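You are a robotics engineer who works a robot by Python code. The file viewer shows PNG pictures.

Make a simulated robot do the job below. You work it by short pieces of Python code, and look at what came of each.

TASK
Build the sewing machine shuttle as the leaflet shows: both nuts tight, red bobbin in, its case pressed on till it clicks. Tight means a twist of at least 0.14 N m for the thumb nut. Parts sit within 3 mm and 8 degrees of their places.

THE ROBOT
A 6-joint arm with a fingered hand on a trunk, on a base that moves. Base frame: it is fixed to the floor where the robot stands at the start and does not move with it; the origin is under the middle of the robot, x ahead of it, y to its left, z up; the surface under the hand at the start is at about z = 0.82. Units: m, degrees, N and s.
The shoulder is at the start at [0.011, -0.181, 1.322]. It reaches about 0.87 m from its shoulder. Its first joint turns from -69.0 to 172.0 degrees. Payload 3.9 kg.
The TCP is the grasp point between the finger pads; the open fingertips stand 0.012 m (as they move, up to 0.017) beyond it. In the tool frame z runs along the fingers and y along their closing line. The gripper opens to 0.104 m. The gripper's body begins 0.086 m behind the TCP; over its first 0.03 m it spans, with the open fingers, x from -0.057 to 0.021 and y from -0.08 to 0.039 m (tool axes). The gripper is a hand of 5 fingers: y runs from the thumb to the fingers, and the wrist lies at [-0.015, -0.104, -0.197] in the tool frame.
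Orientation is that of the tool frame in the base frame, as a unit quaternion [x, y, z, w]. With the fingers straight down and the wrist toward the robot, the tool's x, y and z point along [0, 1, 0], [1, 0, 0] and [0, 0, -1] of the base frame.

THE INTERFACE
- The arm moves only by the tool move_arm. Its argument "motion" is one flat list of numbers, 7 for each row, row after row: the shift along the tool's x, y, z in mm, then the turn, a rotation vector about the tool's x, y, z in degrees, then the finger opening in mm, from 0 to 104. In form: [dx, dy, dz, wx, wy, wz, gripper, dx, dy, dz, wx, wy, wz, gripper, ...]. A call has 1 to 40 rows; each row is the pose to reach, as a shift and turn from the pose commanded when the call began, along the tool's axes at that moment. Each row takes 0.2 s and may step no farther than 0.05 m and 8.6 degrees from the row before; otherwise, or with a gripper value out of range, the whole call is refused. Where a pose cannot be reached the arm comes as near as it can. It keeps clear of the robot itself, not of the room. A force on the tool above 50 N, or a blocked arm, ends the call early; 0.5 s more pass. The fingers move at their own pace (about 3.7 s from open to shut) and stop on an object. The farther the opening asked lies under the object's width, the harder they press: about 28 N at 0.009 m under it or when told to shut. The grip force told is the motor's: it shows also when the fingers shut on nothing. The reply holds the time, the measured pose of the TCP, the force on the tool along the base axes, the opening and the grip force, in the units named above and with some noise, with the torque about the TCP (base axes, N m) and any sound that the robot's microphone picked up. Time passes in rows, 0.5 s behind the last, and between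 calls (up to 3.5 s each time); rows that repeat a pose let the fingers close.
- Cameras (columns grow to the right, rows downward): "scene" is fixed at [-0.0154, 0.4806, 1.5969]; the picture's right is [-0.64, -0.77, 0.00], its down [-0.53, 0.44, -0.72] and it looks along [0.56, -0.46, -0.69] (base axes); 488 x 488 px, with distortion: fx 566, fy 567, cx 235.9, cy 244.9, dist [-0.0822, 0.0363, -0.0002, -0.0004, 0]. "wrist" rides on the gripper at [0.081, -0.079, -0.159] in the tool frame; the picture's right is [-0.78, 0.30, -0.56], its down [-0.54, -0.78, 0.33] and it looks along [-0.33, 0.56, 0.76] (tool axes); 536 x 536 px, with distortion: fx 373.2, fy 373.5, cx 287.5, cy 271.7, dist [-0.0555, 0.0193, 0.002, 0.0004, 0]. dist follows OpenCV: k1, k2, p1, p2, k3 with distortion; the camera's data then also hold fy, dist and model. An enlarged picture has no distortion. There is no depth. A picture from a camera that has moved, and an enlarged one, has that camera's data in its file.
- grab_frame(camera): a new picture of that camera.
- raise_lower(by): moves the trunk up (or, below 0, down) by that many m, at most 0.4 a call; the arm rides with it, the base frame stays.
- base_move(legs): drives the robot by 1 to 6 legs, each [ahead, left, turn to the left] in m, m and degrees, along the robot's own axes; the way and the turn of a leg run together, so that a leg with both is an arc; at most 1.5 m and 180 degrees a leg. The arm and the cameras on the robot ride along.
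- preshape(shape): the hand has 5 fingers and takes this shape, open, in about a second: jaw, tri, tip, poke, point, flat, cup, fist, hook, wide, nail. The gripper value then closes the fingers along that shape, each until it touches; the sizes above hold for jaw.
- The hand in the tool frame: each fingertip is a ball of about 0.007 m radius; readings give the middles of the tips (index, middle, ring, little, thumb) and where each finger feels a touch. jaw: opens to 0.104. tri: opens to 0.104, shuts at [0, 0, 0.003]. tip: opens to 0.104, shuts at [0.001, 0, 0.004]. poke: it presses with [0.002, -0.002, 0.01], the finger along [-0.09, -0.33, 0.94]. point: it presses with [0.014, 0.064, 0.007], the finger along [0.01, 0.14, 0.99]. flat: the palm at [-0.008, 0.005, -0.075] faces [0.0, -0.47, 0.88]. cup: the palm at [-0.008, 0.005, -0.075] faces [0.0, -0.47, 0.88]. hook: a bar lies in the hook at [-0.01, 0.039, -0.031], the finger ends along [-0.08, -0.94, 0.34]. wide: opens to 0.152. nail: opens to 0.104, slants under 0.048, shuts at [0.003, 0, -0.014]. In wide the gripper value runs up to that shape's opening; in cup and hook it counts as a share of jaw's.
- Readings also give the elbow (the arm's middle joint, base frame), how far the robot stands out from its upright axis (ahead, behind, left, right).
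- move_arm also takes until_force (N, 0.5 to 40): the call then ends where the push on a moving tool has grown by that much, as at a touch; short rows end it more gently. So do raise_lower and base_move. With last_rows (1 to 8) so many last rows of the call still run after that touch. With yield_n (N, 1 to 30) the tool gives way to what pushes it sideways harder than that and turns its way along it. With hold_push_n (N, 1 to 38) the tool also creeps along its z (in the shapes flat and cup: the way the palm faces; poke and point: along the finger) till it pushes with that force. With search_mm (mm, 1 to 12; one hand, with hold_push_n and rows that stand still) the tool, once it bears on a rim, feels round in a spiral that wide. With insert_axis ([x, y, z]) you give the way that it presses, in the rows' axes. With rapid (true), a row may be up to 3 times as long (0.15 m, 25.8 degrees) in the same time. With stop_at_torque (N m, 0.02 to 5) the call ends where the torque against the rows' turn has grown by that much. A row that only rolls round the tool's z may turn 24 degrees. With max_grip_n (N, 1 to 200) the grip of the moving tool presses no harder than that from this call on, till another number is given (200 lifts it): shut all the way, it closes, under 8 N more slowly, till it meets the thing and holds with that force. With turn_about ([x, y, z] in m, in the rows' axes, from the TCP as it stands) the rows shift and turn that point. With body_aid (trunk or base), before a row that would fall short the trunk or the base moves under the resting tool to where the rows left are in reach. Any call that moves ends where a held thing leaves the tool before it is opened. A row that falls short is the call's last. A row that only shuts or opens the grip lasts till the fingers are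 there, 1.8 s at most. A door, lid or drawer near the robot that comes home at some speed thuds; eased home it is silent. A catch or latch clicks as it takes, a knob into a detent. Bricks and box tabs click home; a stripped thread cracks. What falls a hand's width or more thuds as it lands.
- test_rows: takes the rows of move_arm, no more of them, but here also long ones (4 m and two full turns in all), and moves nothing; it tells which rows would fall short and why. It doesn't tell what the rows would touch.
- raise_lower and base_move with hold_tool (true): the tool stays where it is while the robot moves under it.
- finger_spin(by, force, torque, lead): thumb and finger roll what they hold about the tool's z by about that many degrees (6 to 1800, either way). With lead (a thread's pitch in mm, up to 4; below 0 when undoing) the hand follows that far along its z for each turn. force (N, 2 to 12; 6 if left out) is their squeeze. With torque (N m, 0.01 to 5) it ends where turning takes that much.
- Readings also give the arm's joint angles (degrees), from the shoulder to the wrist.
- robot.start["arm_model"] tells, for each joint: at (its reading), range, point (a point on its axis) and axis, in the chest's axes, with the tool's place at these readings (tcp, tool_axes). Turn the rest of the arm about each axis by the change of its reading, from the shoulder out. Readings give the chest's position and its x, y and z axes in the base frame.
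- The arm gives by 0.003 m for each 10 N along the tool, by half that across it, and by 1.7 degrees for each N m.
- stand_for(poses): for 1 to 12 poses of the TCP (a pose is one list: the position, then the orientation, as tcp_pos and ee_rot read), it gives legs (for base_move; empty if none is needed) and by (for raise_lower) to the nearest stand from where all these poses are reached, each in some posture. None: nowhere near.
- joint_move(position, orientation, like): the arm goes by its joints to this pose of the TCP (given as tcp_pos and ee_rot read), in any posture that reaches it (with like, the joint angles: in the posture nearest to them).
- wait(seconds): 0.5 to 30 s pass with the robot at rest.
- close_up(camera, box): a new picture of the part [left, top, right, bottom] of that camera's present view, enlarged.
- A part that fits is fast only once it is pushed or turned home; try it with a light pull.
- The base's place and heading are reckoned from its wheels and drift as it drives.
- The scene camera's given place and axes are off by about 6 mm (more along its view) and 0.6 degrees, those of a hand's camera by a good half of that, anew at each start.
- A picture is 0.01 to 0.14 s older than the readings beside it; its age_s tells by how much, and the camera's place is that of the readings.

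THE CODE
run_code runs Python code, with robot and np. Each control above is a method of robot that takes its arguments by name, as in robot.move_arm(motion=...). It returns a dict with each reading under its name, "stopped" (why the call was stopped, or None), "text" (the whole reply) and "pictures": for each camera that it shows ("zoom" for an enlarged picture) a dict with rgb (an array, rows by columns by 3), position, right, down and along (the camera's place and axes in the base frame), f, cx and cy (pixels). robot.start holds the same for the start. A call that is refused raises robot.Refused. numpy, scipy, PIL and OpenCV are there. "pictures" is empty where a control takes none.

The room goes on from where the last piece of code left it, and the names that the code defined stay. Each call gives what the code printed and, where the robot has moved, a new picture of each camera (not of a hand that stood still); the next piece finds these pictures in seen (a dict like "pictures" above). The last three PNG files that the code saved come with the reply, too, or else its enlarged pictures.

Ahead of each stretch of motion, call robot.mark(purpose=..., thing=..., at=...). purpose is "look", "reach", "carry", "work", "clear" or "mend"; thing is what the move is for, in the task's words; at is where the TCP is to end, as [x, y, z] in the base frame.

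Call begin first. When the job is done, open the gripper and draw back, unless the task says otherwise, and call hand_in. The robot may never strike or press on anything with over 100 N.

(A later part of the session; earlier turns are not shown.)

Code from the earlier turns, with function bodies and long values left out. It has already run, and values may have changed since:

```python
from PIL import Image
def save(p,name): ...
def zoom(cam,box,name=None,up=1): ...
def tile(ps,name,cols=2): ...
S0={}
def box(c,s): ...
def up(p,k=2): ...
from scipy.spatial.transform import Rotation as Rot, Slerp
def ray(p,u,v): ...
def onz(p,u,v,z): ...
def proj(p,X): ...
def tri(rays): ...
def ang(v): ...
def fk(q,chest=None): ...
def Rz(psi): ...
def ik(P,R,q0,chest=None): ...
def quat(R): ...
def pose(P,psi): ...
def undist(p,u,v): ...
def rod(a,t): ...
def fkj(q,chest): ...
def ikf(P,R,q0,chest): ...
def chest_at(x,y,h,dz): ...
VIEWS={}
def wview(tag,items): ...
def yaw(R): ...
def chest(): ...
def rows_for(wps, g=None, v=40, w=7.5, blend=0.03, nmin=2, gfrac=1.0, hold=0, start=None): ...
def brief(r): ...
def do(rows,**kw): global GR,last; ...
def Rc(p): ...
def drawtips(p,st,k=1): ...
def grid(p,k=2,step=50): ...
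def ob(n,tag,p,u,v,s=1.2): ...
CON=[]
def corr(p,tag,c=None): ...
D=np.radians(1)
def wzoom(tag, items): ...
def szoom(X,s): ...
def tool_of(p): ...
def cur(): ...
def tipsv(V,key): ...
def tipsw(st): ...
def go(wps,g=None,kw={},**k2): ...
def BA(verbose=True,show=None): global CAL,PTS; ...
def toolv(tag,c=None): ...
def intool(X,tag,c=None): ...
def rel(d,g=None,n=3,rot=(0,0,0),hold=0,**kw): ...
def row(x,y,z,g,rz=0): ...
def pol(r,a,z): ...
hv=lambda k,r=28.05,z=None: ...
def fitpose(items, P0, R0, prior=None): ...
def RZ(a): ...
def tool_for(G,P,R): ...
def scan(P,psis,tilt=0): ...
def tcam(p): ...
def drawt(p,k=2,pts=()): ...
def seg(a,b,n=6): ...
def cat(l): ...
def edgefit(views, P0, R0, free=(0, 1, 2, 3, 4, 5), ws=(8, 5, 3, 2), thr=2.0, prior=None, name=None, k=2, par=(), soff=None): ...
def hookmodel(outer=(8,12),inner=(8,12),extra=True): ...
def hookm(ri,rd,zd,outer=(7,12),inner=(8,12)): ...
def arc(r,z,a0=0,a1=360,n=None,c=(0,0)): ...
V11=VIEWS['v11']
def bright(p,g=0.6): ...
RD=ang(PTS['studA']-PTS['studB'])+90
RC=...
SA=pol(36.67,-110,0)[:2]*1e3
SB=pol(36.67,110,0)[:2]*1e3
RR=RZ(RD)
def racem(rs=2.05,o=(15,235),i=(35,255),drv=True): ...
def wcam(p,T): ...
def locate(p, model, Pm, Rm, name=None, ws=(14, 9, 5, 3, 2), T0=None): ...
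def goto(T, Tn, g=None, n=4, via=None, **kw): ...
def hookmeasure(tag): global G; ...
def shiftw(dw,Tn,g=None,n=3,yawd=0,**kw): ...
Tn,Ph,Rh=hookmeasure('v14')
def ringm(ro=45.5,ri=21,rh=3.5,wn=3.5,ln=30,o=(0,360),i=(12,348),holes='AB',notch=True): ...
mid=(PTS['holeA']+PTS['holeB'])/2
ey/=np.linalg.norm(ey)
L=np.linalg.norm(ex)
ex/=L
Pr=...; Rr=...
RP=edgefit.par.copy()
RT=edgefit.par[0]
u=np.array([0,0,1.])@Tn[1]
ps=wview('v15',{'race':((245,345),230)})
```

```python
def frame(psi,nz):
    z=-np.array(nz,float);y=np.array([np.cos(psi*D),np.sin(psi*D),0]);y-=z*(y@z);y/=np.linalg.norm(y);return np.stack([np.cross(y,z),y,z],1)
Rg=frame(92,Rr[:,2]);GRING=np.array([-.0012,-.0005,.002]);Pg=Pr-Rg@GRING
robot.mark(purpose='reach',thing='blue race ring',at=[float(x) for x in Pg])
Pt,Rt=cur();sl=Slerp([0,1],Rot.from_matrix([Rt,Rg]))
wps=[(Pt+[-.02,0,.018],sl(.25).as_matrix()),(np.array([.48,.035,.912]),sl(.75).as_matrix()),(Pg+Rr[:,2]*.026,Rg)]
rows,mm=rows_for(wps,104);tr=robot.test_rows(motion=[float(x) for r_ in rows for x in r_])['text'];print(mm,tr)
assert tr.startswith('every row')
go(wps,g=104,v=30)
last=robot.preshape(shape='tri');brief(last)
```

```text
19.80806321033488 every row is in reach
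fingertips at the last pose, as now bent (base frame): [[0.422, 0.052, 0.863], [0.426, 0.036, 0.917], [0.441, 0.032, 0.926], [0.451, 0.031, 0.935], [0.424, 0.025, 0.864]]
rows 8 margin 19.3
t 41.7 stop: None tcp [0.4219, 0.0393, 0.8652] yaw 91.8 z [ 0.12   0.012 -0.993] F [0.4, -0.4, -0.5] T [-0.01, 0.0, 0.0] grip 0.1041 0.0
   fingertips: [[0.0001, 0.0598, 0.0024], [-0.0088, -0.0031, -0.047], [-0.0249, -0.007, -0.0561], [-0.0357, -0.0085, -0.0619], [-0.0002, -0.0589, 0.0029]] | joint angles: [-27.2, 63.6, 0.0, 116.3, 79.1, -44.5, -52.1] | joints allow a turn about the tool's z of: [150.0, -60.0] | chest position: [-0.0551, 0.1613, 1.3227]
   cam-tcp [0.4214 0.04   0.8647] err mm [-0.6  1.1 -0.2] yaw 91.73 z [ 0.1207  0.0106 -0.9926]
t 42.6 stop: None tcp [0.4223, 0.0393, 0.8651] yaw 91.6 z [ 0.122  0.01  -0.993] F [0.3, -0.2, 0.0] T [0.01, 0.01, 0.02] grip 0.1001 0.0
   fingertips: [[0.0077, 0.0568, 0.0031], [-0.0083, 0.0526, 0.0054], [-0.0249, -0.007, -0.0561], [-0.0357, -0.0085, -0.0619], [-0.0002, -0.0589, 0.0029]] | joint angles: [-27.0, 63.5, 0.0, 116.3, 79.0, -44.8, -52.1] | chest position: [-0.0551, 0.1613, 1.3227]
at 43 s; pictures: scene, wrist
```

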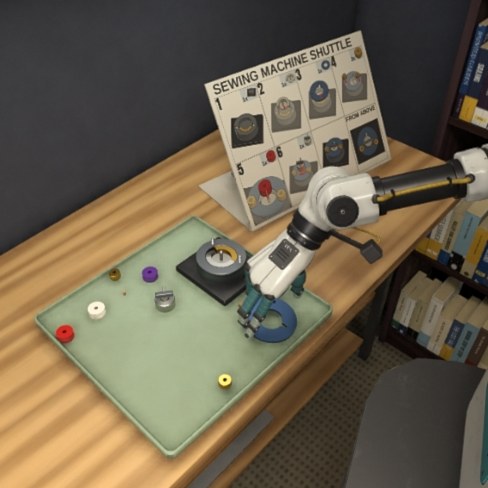

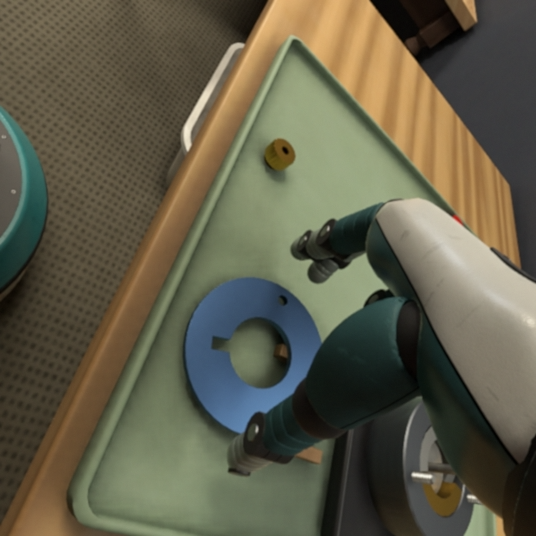

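```python
last=robot.wait(seconds=0.5);brief(last)
ps=wview('v16',{'ring':((262,355),190),'nut2':((280,153),70),'race':((440,480),110)});V16=VIEWS['v16'];V16['s']=szoom(RC+[0,0,.003],50)
RMW=ringm(*RP,o=(-165,60),i=(-200,-12),holes='B');RMW=cat([RMW,arc(RP[1],0,12,120)])
Tn=locate(ps[0],RMW,Pr,Rr,name='a.png')
print((Pr-Tn[0])@Tn[1],Tn[1].T@Rr[:,2])
tile([ps[1],ps[2],V16['s']],'b.png')
```

```text
t 43.1 stop: None tcp [0.4222, 0.0393, 0.8651] yaw 91.6 z [ 0.122  0.01  -0.993] F [-1.1, -0.1, -0.2] T [0.01, 0.01, -0.01] grip 0.1022 0.1
   mean force: [0.2, -0.63, 0.2] | fingertips: [[0.0089, 0.0589, 0.0025], [-0.0084, 0.058, 0.0033], [-0.0249, -0.007, -0.0561], [-0.0357, -0.0085, -0.0619], [-0.0002, -0.0589, 0.0029]] | joint angles: [-27.0, 63.5, 0.0, 116.3, 79.0, -44.7, -52.1] | chest position: [-0.0551, 0.1613, 1.3227]
  edgefit n 135 / 141 med 0.23 par []
  tool fix [-0.3   1.15 -0.91] [-0.08 -0.11  0.08]
[-0.0021 -0.0029  0.0269] [ 0.0044 -0.     -1.    ]
at 43 s; pictures: scene, wrist, a.png, b.png
```

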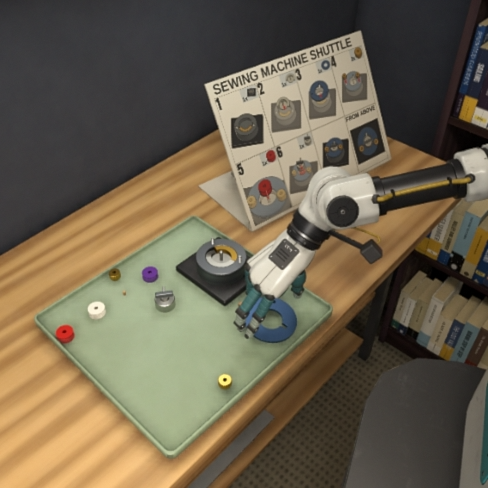

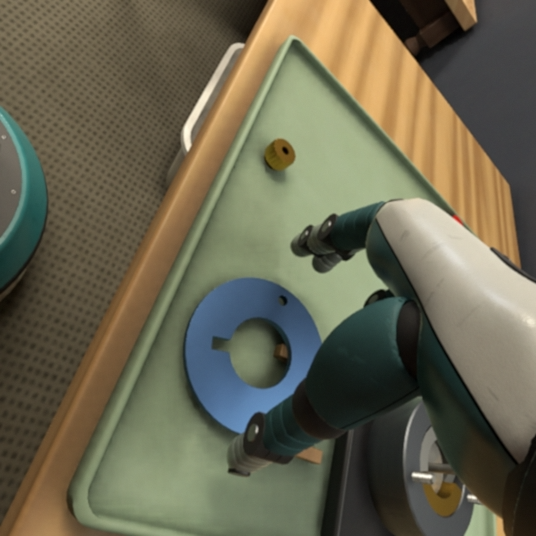

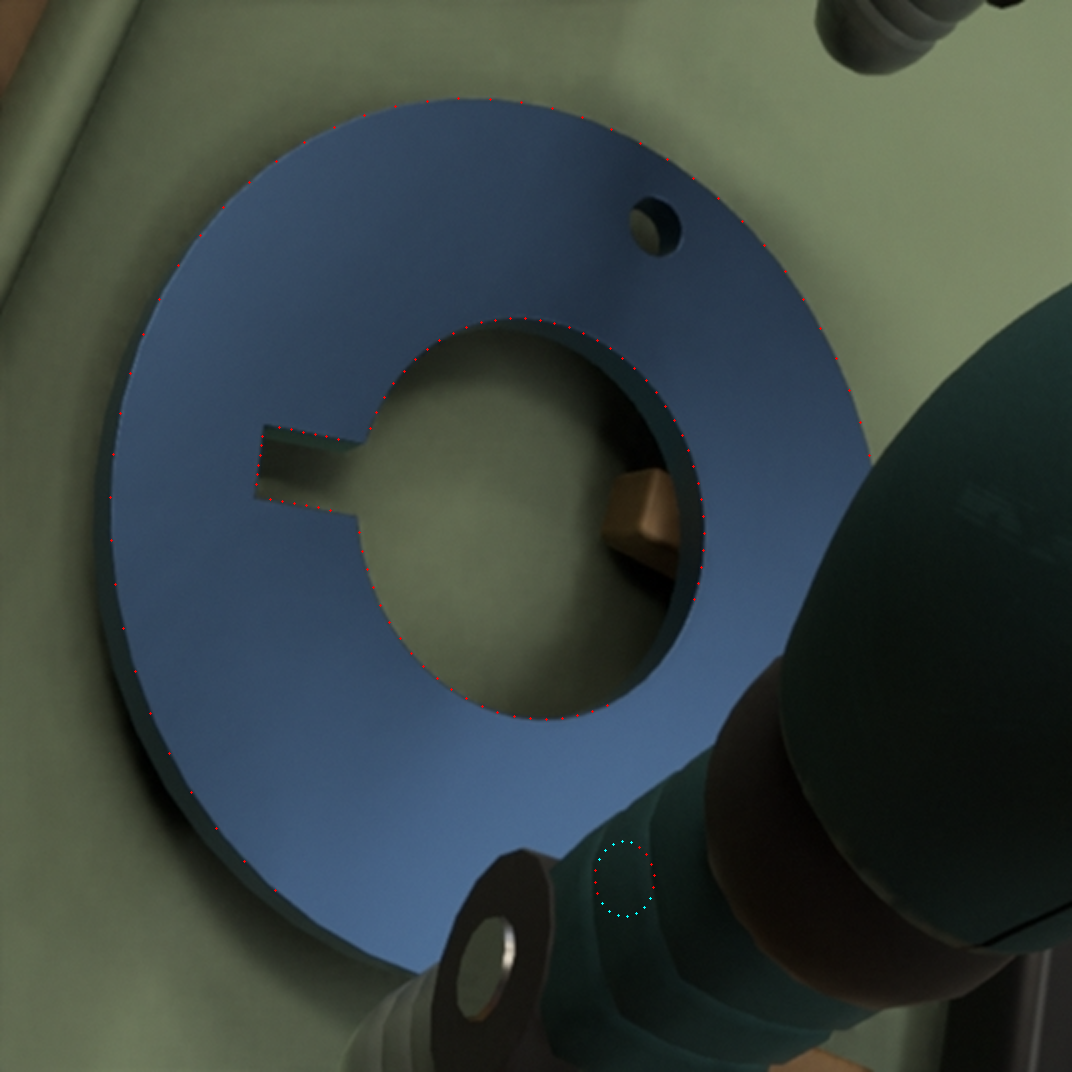

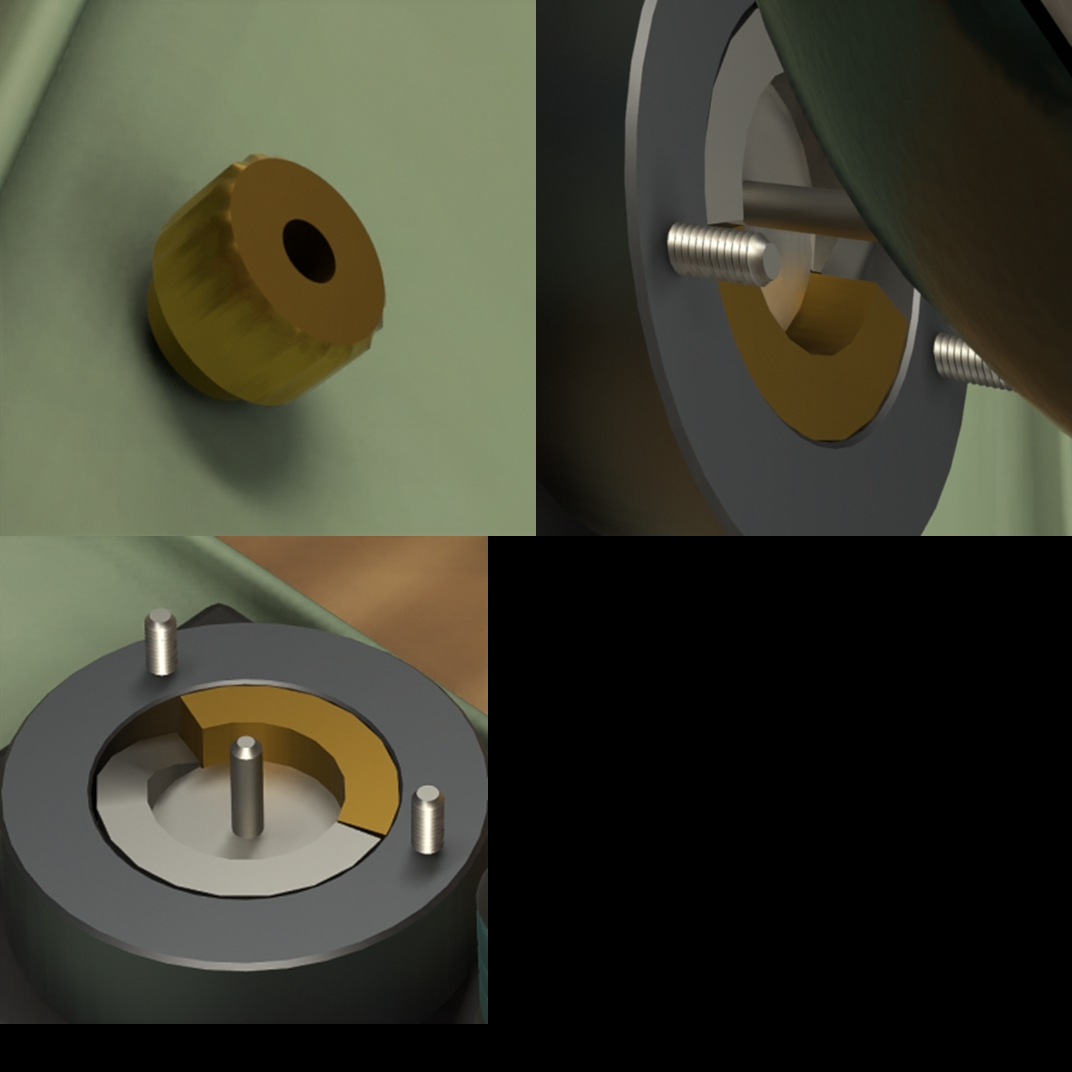

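```python
do([row(-1.5,-1.7,7,104),row(-2.1,-2.4,15,104),row(-2.1,-2.4,20,104),row(-2.1,-2.4,23.5,104),row(-2.1,-2.4,25.5,104)],until_force=3)
RMW=cat([ringm(*RP,o=(-165,55),i=(-200,-12),holes='A'),arc(RP[1],0,12,110)])
ps=wview('v17',{'ring':((272,348),200)})
Tn=locate(ps[0],RMW,Pr,Rr,name='a.png')
print((Pr-Tn[0])@Tn[1],Tn[1].T@Rr[:,2])
s=szoom(Pr,90);Image.fromarray(up(s)).save('b.png')
```

```text
t 44.7 stop: None tcp [0.4277, 0.0386, 0.8416] yaw 91.6 z [ 0.12   0.01  -0.993] F [-0.5, 0.6, 0.4] T [0.02, 0.01, 0.01] grip 0.1022 0.0
   fingertips: [[0.0089, 0.0589, 0.0025], [-0.0084, 0.058, 0.0033], [-0.0249, -0.007, -0.0561], [-0.0357, -0.0085, -0.0619], [-0.0002, -0.0589, 0.0029]] | joint angles: [-22.4, 55.4, 0.0, 111.3, 76.8, -51.0, -57.5] | joints allow a turn about the tool's z of: [190.0, -60.0] | chest position: [-0.0551, 0.1614, 1.3227]
  edgefit n 142 / 138 med 0.24 par []
  tool fix [ 0.17 -0.14  0.14] [ 0.09 -0.16 -0.01]
[ 0.0009 -0.0009  0.0018] [ 0.005   0.0027 -1.    ]
at 45 s; pictures: scene, wrist, a.png, b.png
```

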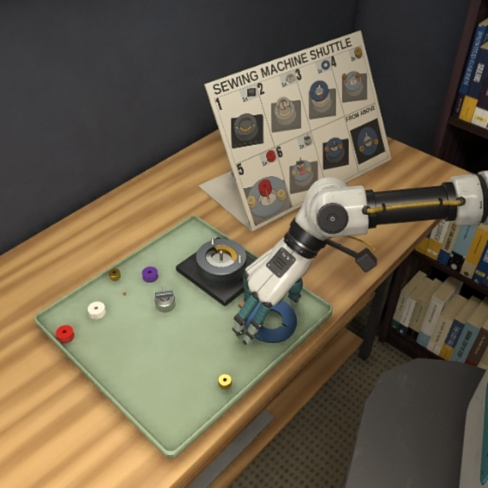

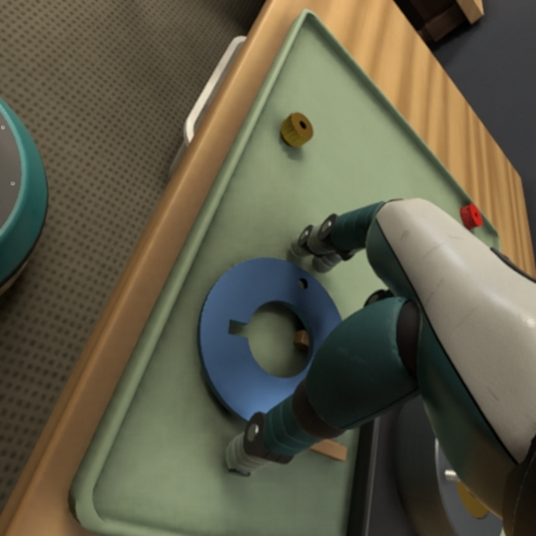

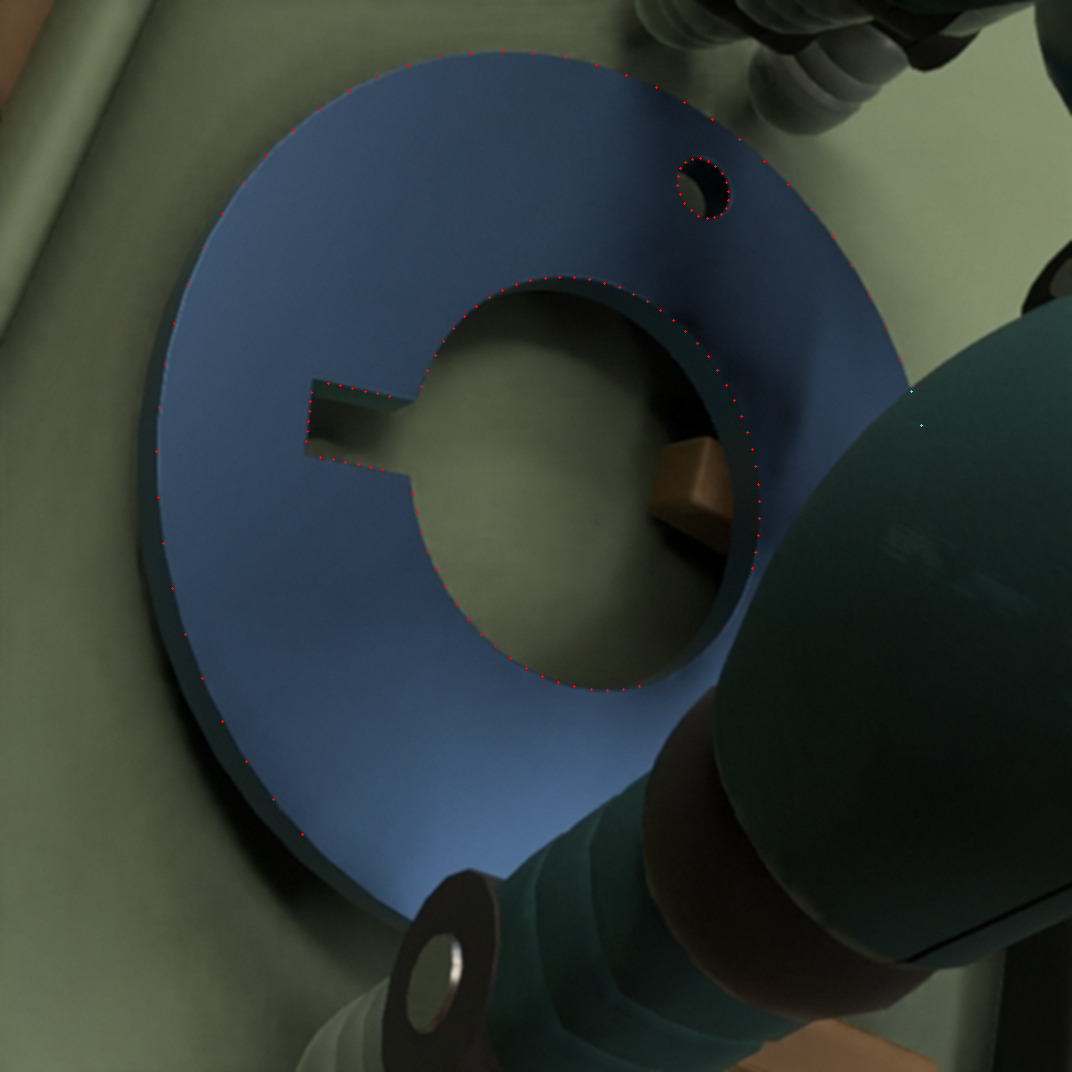

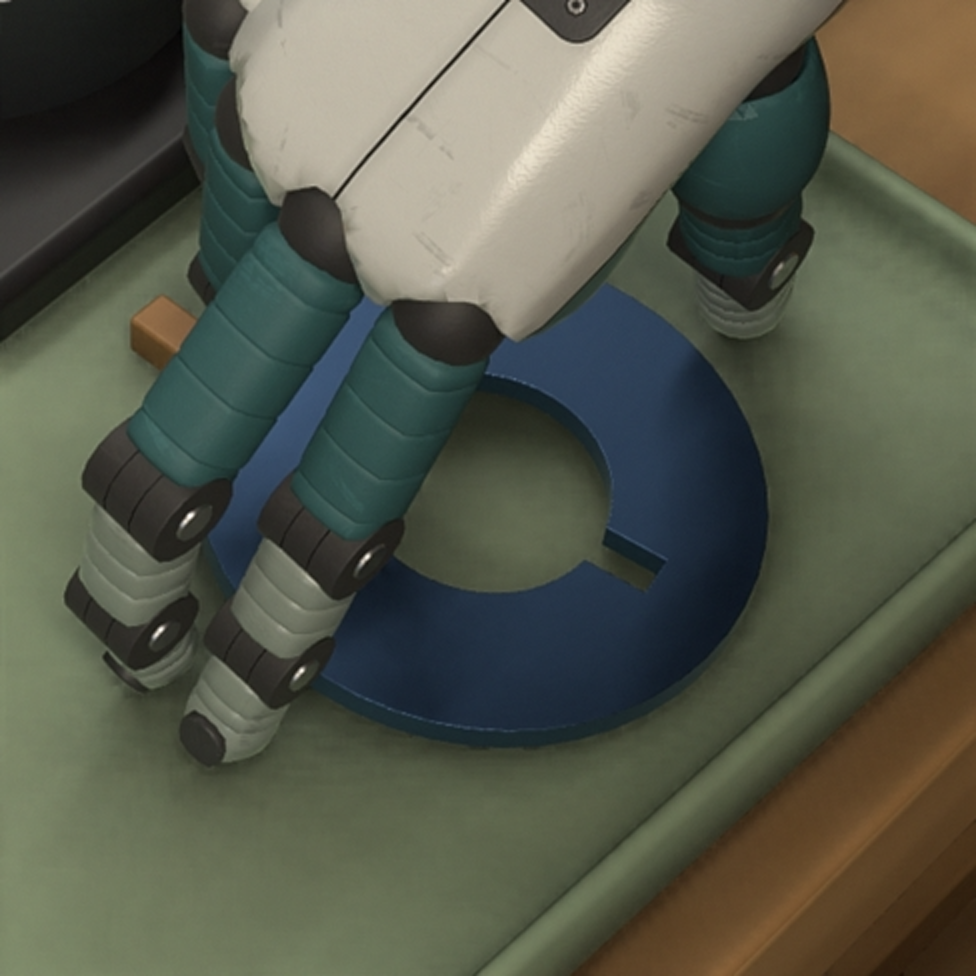

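```python
o,d=ray(tcam(ps[0]),434/2,982/2);t3=intool(PTS['tpin3'],'v3');print(t3,o+d*(t3[0]-o[0])/d[0])
do([row(0.3,0,0.6,104),row(0.3,0,0.6,80),row(0.3,0,0.6,80),row(0.3,0,0.6,80)],max_grip_n=12)
def ringheld(tag,G0,name='a.png'):
    p=wview(tag,{'ring':((280,350),250)})[0]
    P,R=edgefit([(tcam(p),RMW)],G0[0],G0[1],ws=(12,8,5,3,2),name=name)
    print('ring in tool',(P*1e3).round(2),R[:,2],round(ang(R[:,0]),2));return P,R
G=((Pr-Tn[0])@Tn[1],Tn[1].T@Rr);G=ringheld('v18',G)
```

```text
[ 0.0089 -0.0256 -0.0167] [ 0.0089 -0.0533 -0.0168]
t 46.4 stop: None tcp [0.4277, 0.0386, 0.8414] yaw 91.6 z [ 0.122  0.01  -0.993] F [-1.0, -0.8, 0.7] T [0.02, 0.0, 0.03] grip 0.0844 12.0
   mean force: [-0.32, -0.73, 0.14] | fingertips: [[0.0085, 0.0487, 0.0037], [-0.0091, 0.049, 0.0049], [-0.0254, -0.0065, -0.0628], [-0.0356, -0.0068, -0.0684], [-0.0004, -0.0521, 0.0029]] | touch: [[0.0076, 0.0445, 0.0035], [-0.0087, 0.0438, 0.0043], -, -, [-0.0006, -0.0464, 0.0019]] | joint angles: [-22.4, 55.3, 0.0, 111.3, 76.8, -51.0, -57.5] | joints allow a turn about the tool's z of: [190.0, -60.0] | chest position: [-0.0553, 0.1613, 1.3227]
  edgefit n 136 / 138 med 0.23 par []
ring in tool [ 0.91 -0.54  1.46] [ 0.0035  0.0079 -1.    ] -18.03
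at 46 s; pictures: scene, wrist, a.png
```

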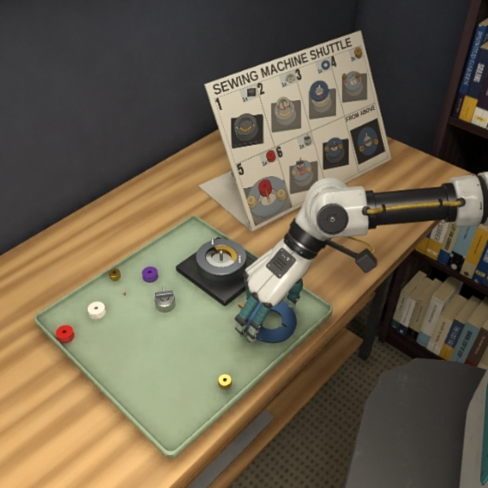

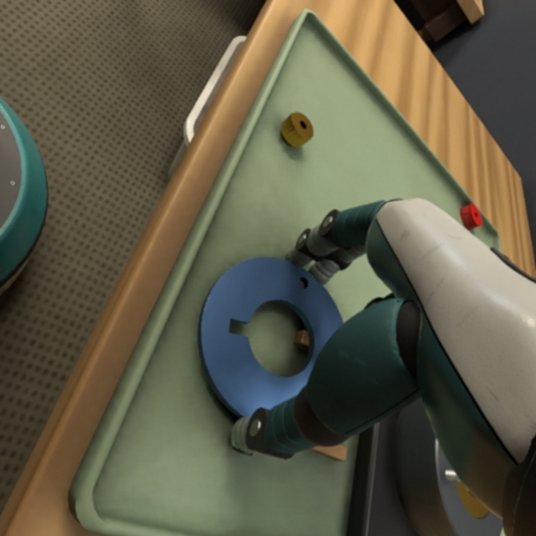

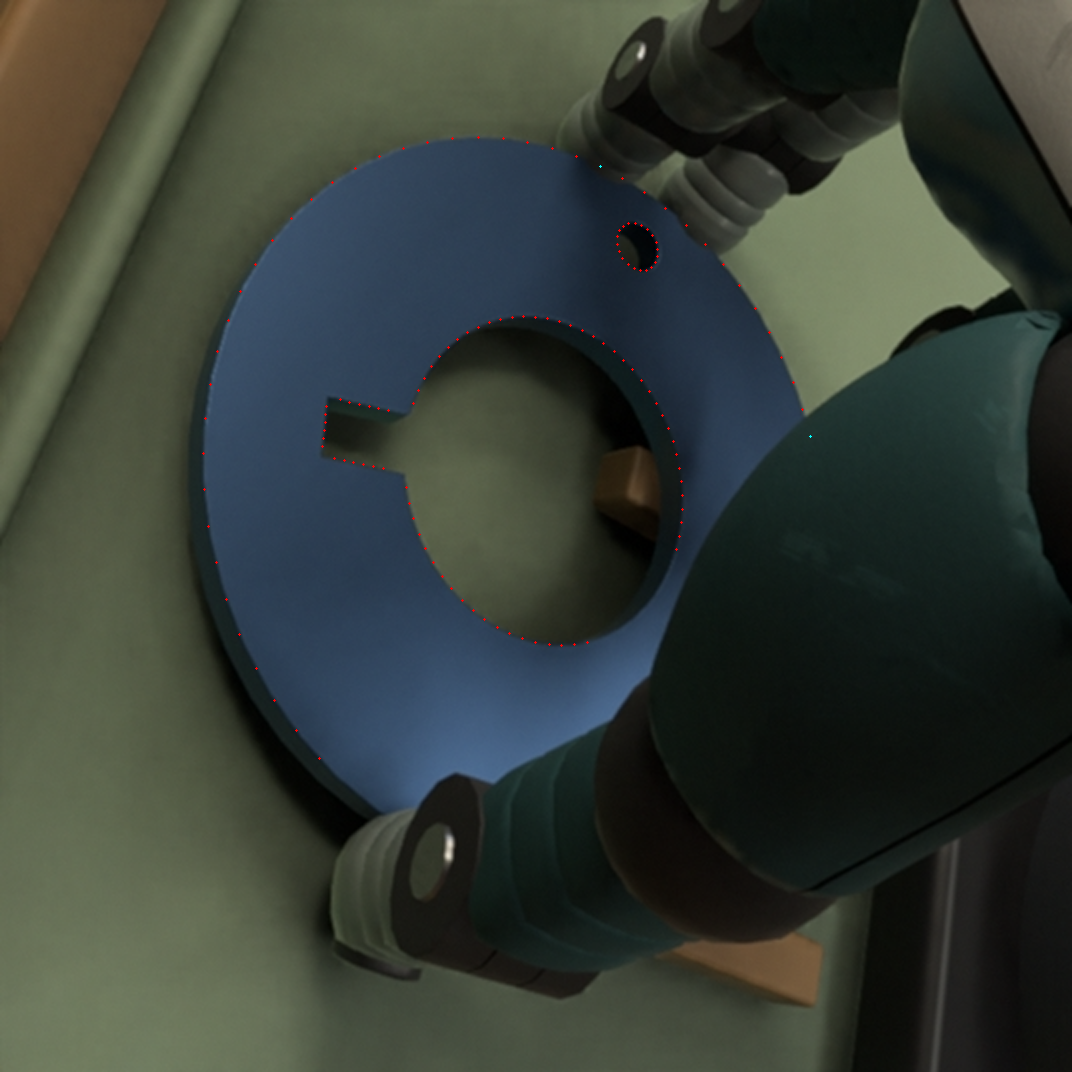

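```python
robot.mark(purpose='carry',thing='blue race ring',at=[0.573,0.029,0.877])
do([row(0,0,-2,80),row(0,0,-7,80),row(0,0,-12,80)])
G=ringheld('v19',G)
```

```text
t 47.5 stop: None tcp [0.4276, 0.037, 0.8533] yaw 91.6 z [ 0.122  0.01  -0.993] F [-0.8, -0.7, -1.8] T [0.02, 0.04, 0.01] grip 0.0843 12.0
   fingertips: [[0.0084, 0.05, 0.0037], [-0.0091, 0.049, 0.0049], [-0.0247, -0.0055, -0.0649], [-0.037, -0.0062, -0.0689], [0.001, -0.0498, 0.0033]] | touch: [[0.0078, 0.0447, 0.0039], [-0.0094, 0.0437, 0.0046], -, -, [0.0006, -0.0457, 0.003]] | joint angles: [-24.3, 59.3, 0.0, 113.3, 78.4, -48.3, -55.4] | joints allow a turn about the tool's z of: [190.0, -60.0] | chest position: [-0.0548, 0.1613, 1.3227]
  edgefit n 136 / 138 med 0.23 par []
ring in tool [ 0.9  -0.3   2.03] [-0.0013  0.0065 -1.    ] -17.77
at 47 s; pictures: scene, wrist, a.png
```

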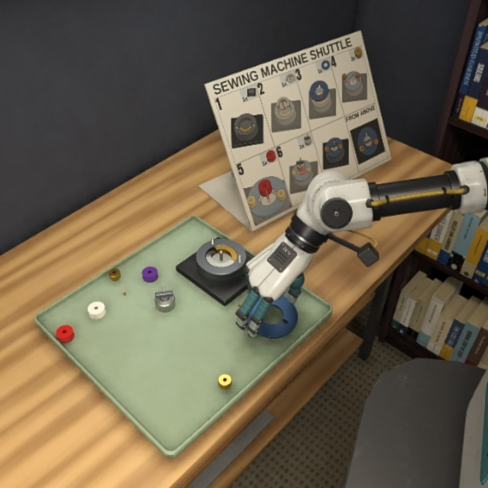

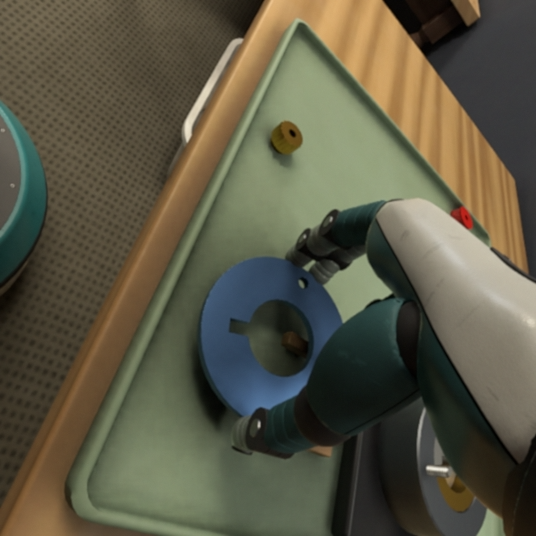

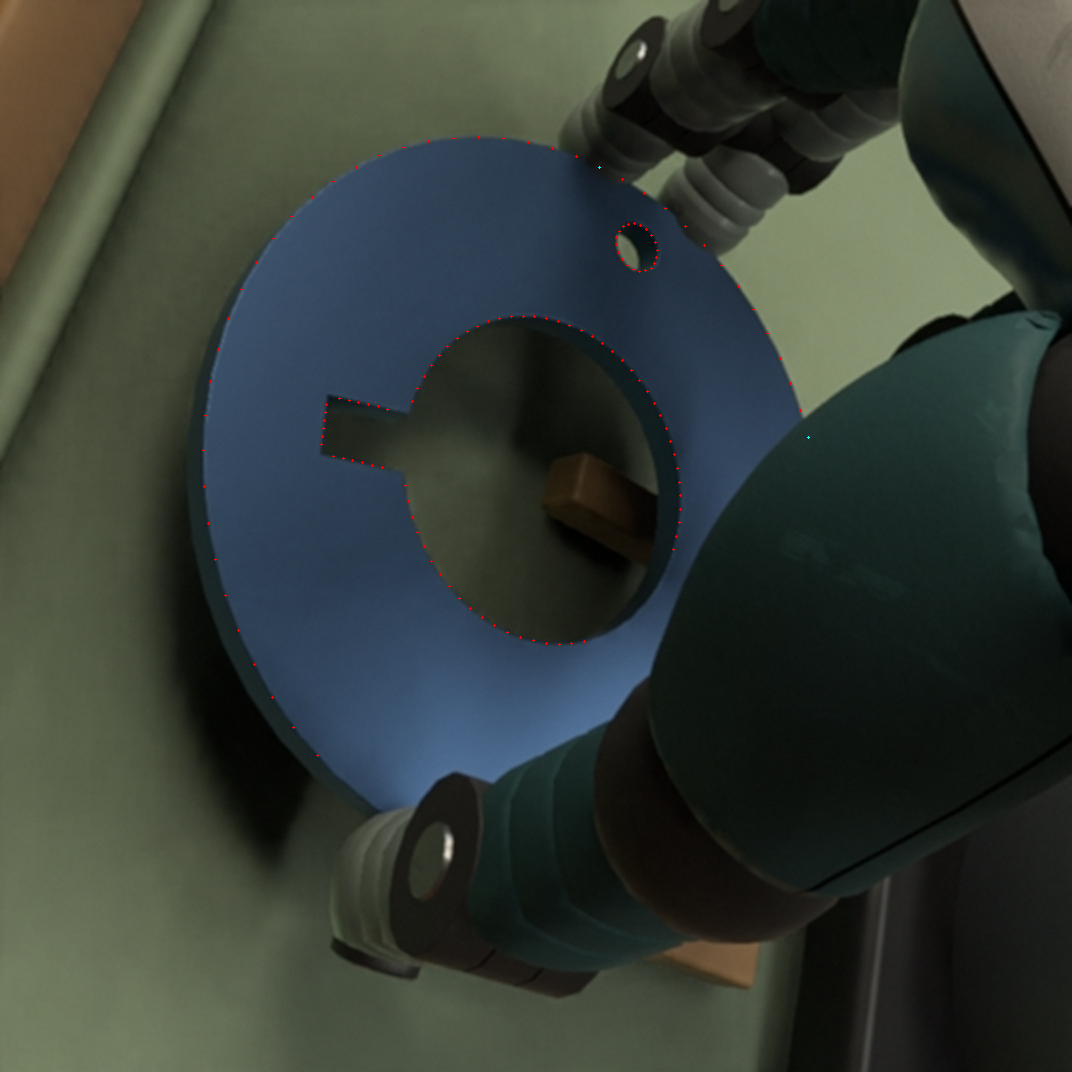

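```python
T=tool_for(G,RC+[0,0,(12.93+7+RT)*1e-3],RR);print(T[0],yaw(T[1]))
Pt,Rt=cur();sl=Slerp([0,1],Rot.from_matrix([Rt,T[1]]))
wps=[(np.array([.452,.036,.91]),sl(.35).as_matrix()),(np.array([T[0][0]-.003,T[0][1],.91]),sl(.93).as_matrix()),T]
rows,mm=rows_for(wps,v=25,w=7,blend=0.02);tr=robot.test_rows(motion=[float(x) for r_ in rows for x in r_])['text'];print(mm,tr)
assert tr.startswith('every row')
go(wps,v=25,w=7,blend=0.02)
G=ringheld('v20',G)
VIEWS['v20']['s']=szoom(RC+[0,0,.01],70);Image.fromarray(up(VIEWS['v20']['s'])).save('b.png')
```

```text
[0.5731 0.0287 0.8958] -10.802289173012447
22.591919377816154 every row is in reach
fingertips at the last pose, as now bent (base frame): [[0.623, 0.027, 0.894], [0.619, 0.01, 0.894], [0.562, 0.005, 0.963], [0.559, -0.007, 0.968], [0.522, 0.038, 0.894]]
rows 17 margin 22.6
t 51.6 stop: None tcp [0.5731, 0.029, 0.8979] yaw -10.5 z [ 0.006 -0.008 -1.   ] F [0.5, 0.7, -2.3] T [0.02, 0.03, 0.0] grip 0.0838 12.5
   fingertips: [[0.009, 0.0487, 0.004], [-0.0091, 0.049, 0.0049], [-0.0251, -0.005, -0.066], [-0.0369, -0.0047, -0.0699], [-0.0002, -0.0514, 0.0032]] | touch: [[0.0063, 0.0454, 0.004], [-0.0092, 0.0434, 0.0031], -, -, [-0.0001, -0.0468, 0.0021]] | joint angles: [2.9, 27.1, 0.0, 100.9, 0.5, -76.1, 46.4] | joints allow a turn about the tool's z of: [90.0, -170.0] | chest position: [-0.0551, 0.1619, 1.3224]
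   cam-tcp [0.5726 0.0275 0.8959] err mm [-0.5 -1.2  0.1] yaw -10.62 z [ 0.0091 -0.008  -0.9999]
  edgefit n 135 / 138 med 0.23 par []
ring in tool [ 0.45 -0.14  2.58] [-0.0143 -0.003  -0.9999] -17.91
at 52 s; pictures: scene, wrist, a.png, b.png
```

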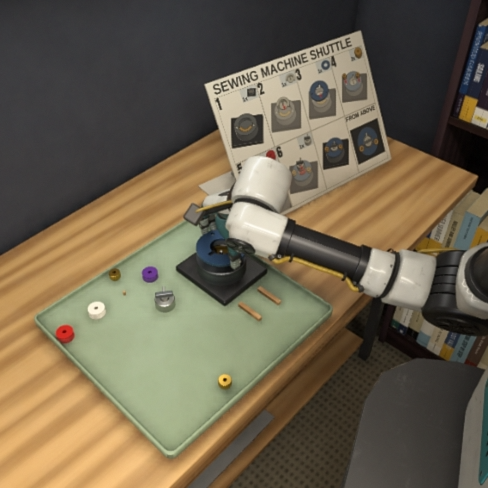

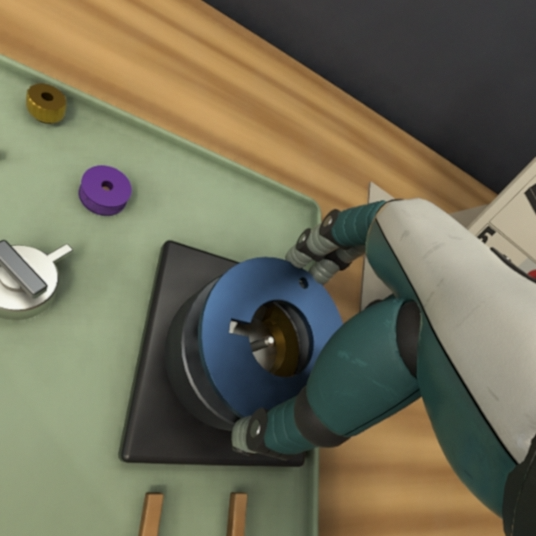

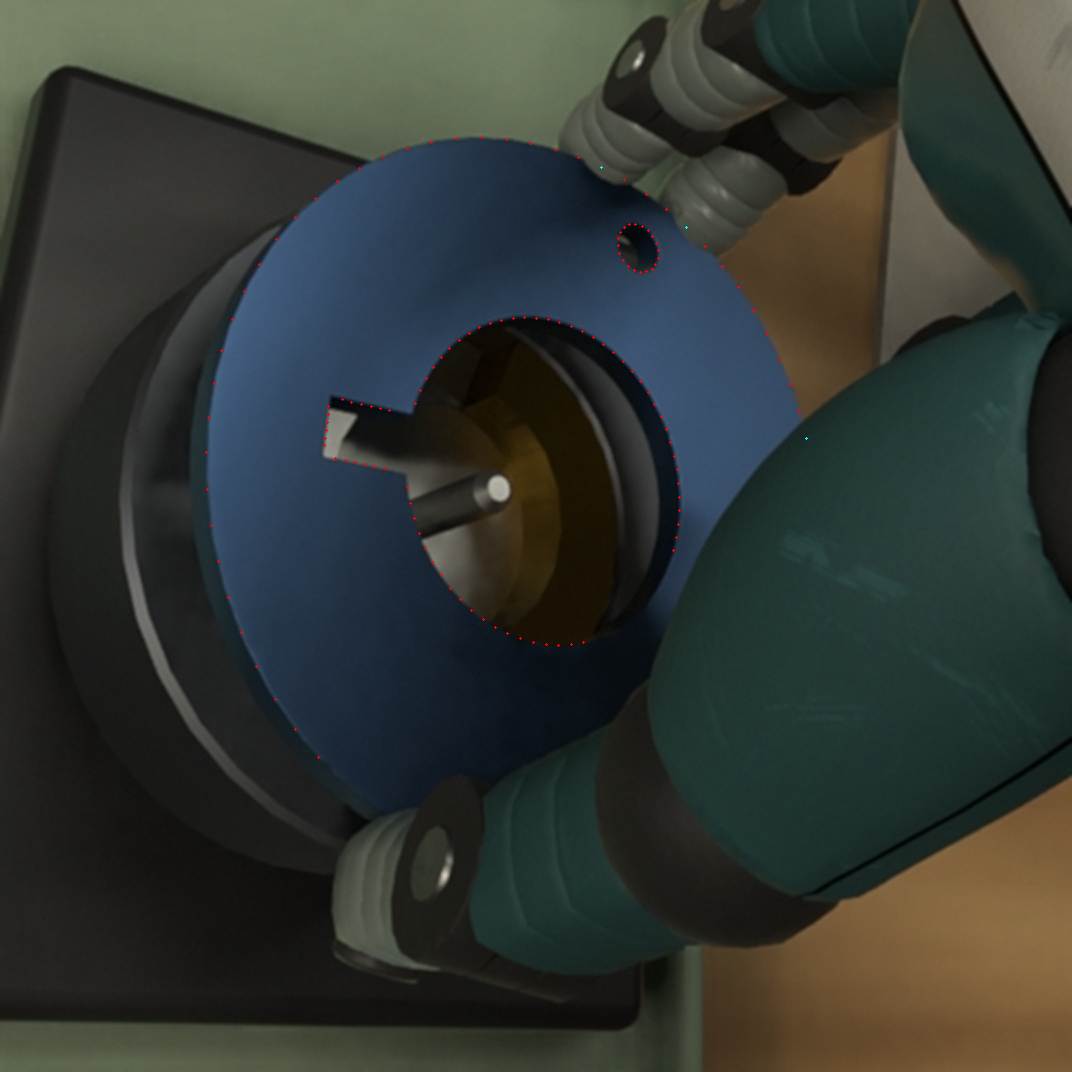

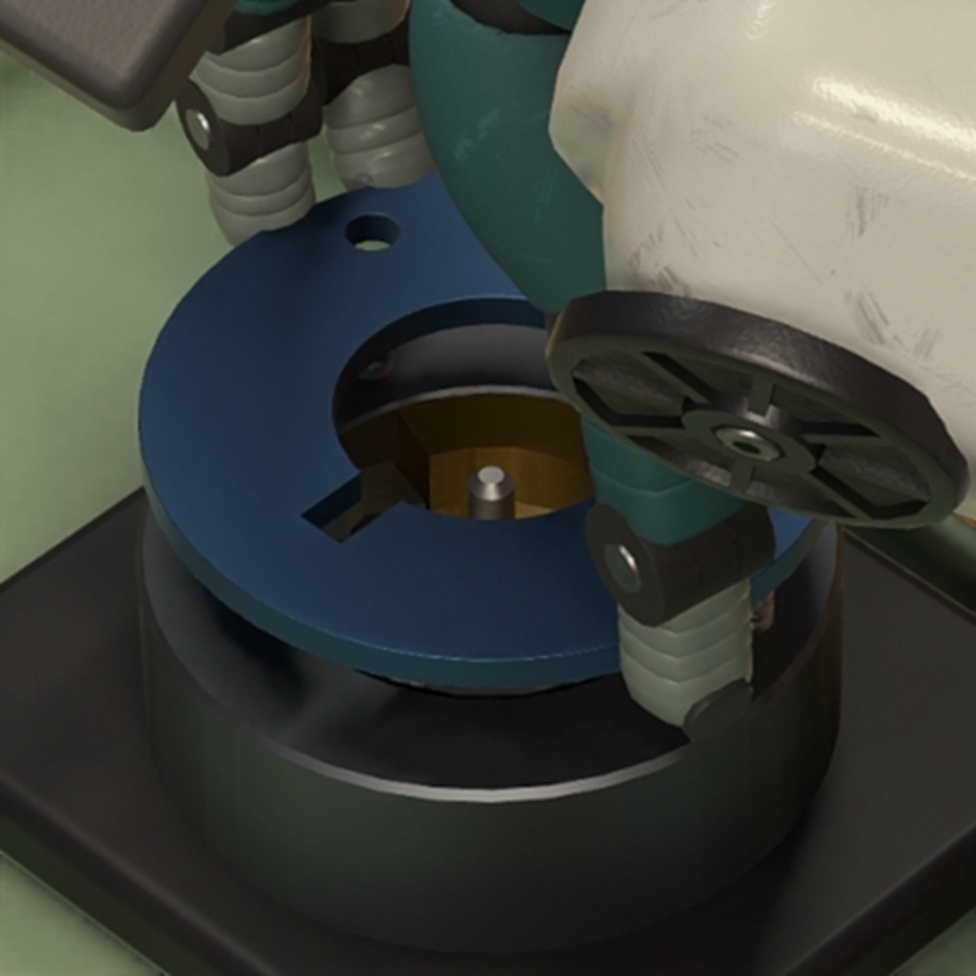

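```python
ps=wview('v20',{'purple':((106,188),80),'nut1':((47,102),70),'case':((45,275),90),'pin':((270,340),50)});V20=VIEWS['v20']
tile(ps,'a.png')
```

```text
at 52 s; pictures: a.png
```

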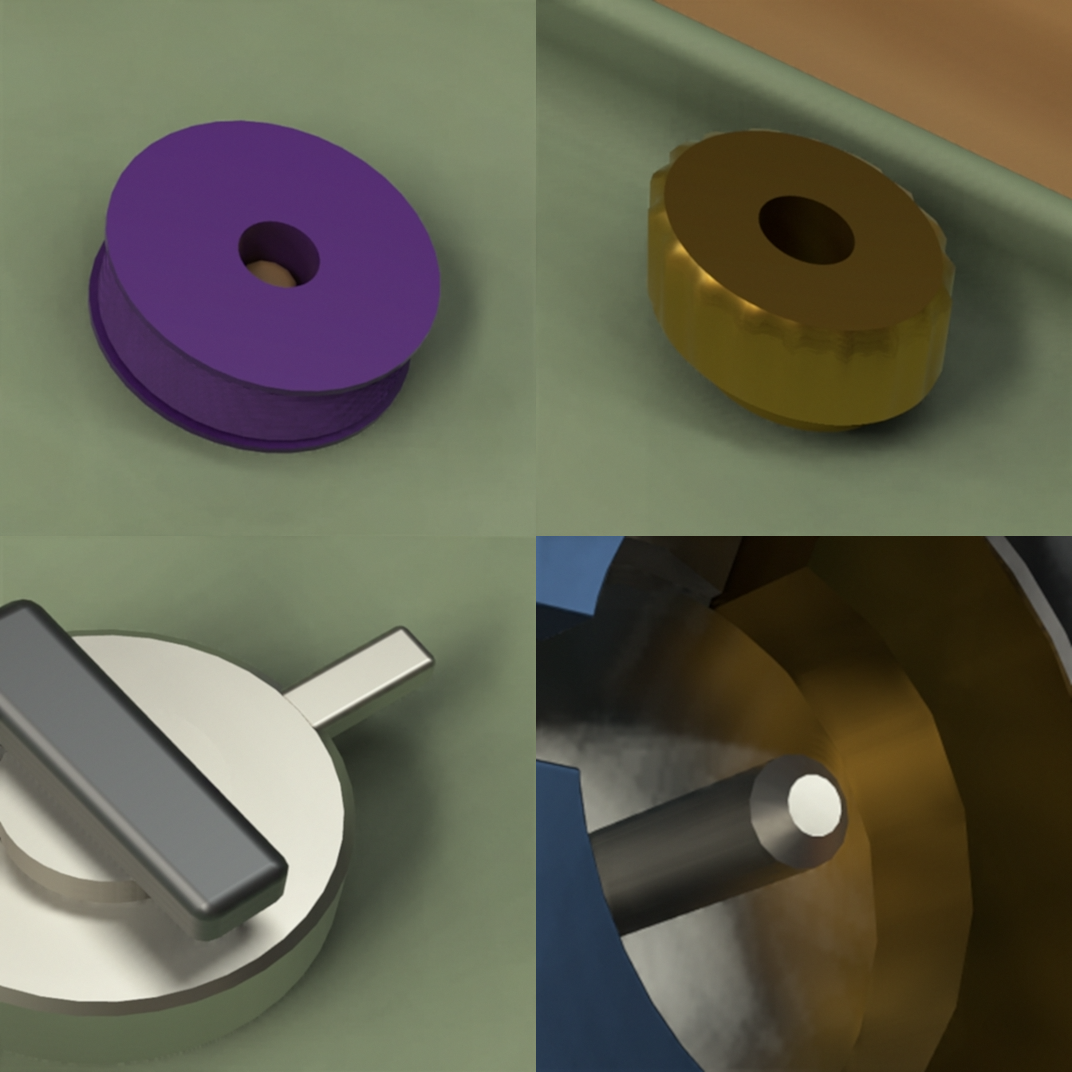

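```python
ob('purple','v20',V20['purple'],279,254.5);ob('nut1','v20',V20['nut1'],807-536,230)
ob('tabL','v20',V20['case'],401,627-536,3);ob('tabR','v20',V20['case'],434,660-536,3)
ob('pin','v20',V20['pin'],814.5-536,805-536,2);ob('pin','s',V16['s'],246,742-536)
ob('drvAi','v20',V20['pin'],808-536,568-536,4)
CON.append(lambda X:[(X['pin'][2]-X['studA'][2]+.0018)/4e-4])
BA(show=['studA','studB','pin','nut1','nut2','red','purple'])
def upd():
    global RC,RD,RR
    RD=ang(PTS['studA']-PTS['studB'])+90;RR=RZ(RD);RC=(PTS['studA']+PTS['studB'])/2-RR@np.array([SA[0],0,12.93])*1e-3;print('RC',RC,RD,'pin',(PTS['pin']-RC)*1e3)
upd()
RMS=cat([ringm(*RP,o=(-115,65),i=(-150,-12),holes='A'),arc(RP[1],0,12,75),arc(RP[0],-RT,-30,65)])
def ringworld(tag,Tn):
    global G
    V=VIEWS[tag]
    P,R=edgefit([(wcam(V['ring'],Tn),RMW),(corr(V['s'],'s'),RMS)],Tn[0]+Tn[1]@G[0],Tn[1]@G[1],name='b.png',k=1)
    print('wrist only',(Tn[0]+Tn[1]@G[0]-RC)*1e3)
    print('ring-race',(P-RC)*1e3,R[:,2],ang(R[:,0])-RD)
    for n,c in(('studA',SA),('studB',SB)): print('  hole bottom -',n,(P+R@np.r_[c,-RT]*1e-3-PTS[n])*1e3)
    G=((P-Tn[0])@Tn[1],Tn[1].T@R);return P,R
Tn=toolv('v20');P,R=ringworld('v20',Tn)
pc=(PTS['pin']-RC)@RR*1e3
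edgefit([(wcam(V20['ring'],Tn),lambda a,b_:cat([arc(a,0,-40,60),arc(b_,-.9,-20,60)]))],RC,RR,free=(),par=(45,46),ws=(3,2))
RM2=cat([arc(edgefit.par[0],0,-40,60),arc(edgefit.par[1],-.9,-20,60),arc(1.55,pc[2],n=24,c=pc[:2])])
```

```text
cost 25.3 n 144
s [ 0.13  2.69 15.47] [ 0.458  0.068 -0.217] [0.0007] sd [2.8825 2.388  3.7693] [0.1371 0.177  0.164 ]
w [-0.94  1.09 -3.26] [-0.    -0.221  0.094] [0.0003] sd [0.79   0.7945 1.1376] [0.1523 0.1526 0.1603]
v0 [0.14 2.2  0.05] [0.004 0.002 0.117] []
v1 [-0.08  0.21  0.59] [-0.007 -0.077 -0.038] []
v11 [-0.06 -0.74 -0.78] [-0.116 -0.013  0.071] []
v2 [-0.49 -0.07 -0.28] [-0.001 -0.139  0.053] []
v20 [-0.12  0.64 -0.3 ] [-0.004  0.051  0.022] []
v3 [ 0.23 -0.17  0.43] [-0.024 -0.021 -0.047] []
v3b [ 0.25 -0.28  0.46] [-0.011 -0.006 -0.008] []
v4 [ 0.52 -0.12  1.08] [0.098 0.184 0.11 ] []
v5 [-1.07 -0.19 -0.38] [-0.013 -0.015 -0.032] []
v8 [ 0.13 -0.25 -0.38] [-0.01   0.048 -0.046] []
v9 [ 0.53  0.99 -0.37] [ 0.012  0.004 -0.136] []
nut1 [0.6845 0.19   0.8422] [0.9 0.9 1.1]
nut2 [0.3784 0.1757 0.8422] [0.9 0.9 1.1]
pin [0.573  0.0285 0.8806] [0.9 0.9 1.2]
purple [0.6464 0.138  0.8392] [0.8 0.8 1.1]
red [0.6204 0.3243 0.8392] [0.9 0.8 1.1]
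studA [0.6086 0.0208 0.8824] [0.9 1.  1.2]
studB [0.5401 0.0124 0.8824] [0.9 0.9 1.2]
big [('hookBi', 'v2', array([ 0.6, -2.8]))]
RC [0.5729 0.0291 0.8695] 97.00310229624664 pin [ 0.1722 -0.5675 11.1485]
  edgefit n 262 / 270 med 0.25 par []
wrist only [-0.5671 -0.5222 23.5222]
ring-race [-1.0685  0.0111 24.4457] [-0.0128 -0.0072  0.9999] 0.20160512917517792
  hole bottom - studA [-1.0212  0.1629  7.2365]
  hole bottom - studB [-0.9079 -0.0623  6.2906]
  edgefit n 36 / 36 med 0.22 par [44.93 46.07]
at 52 s; pictures: b.png
```

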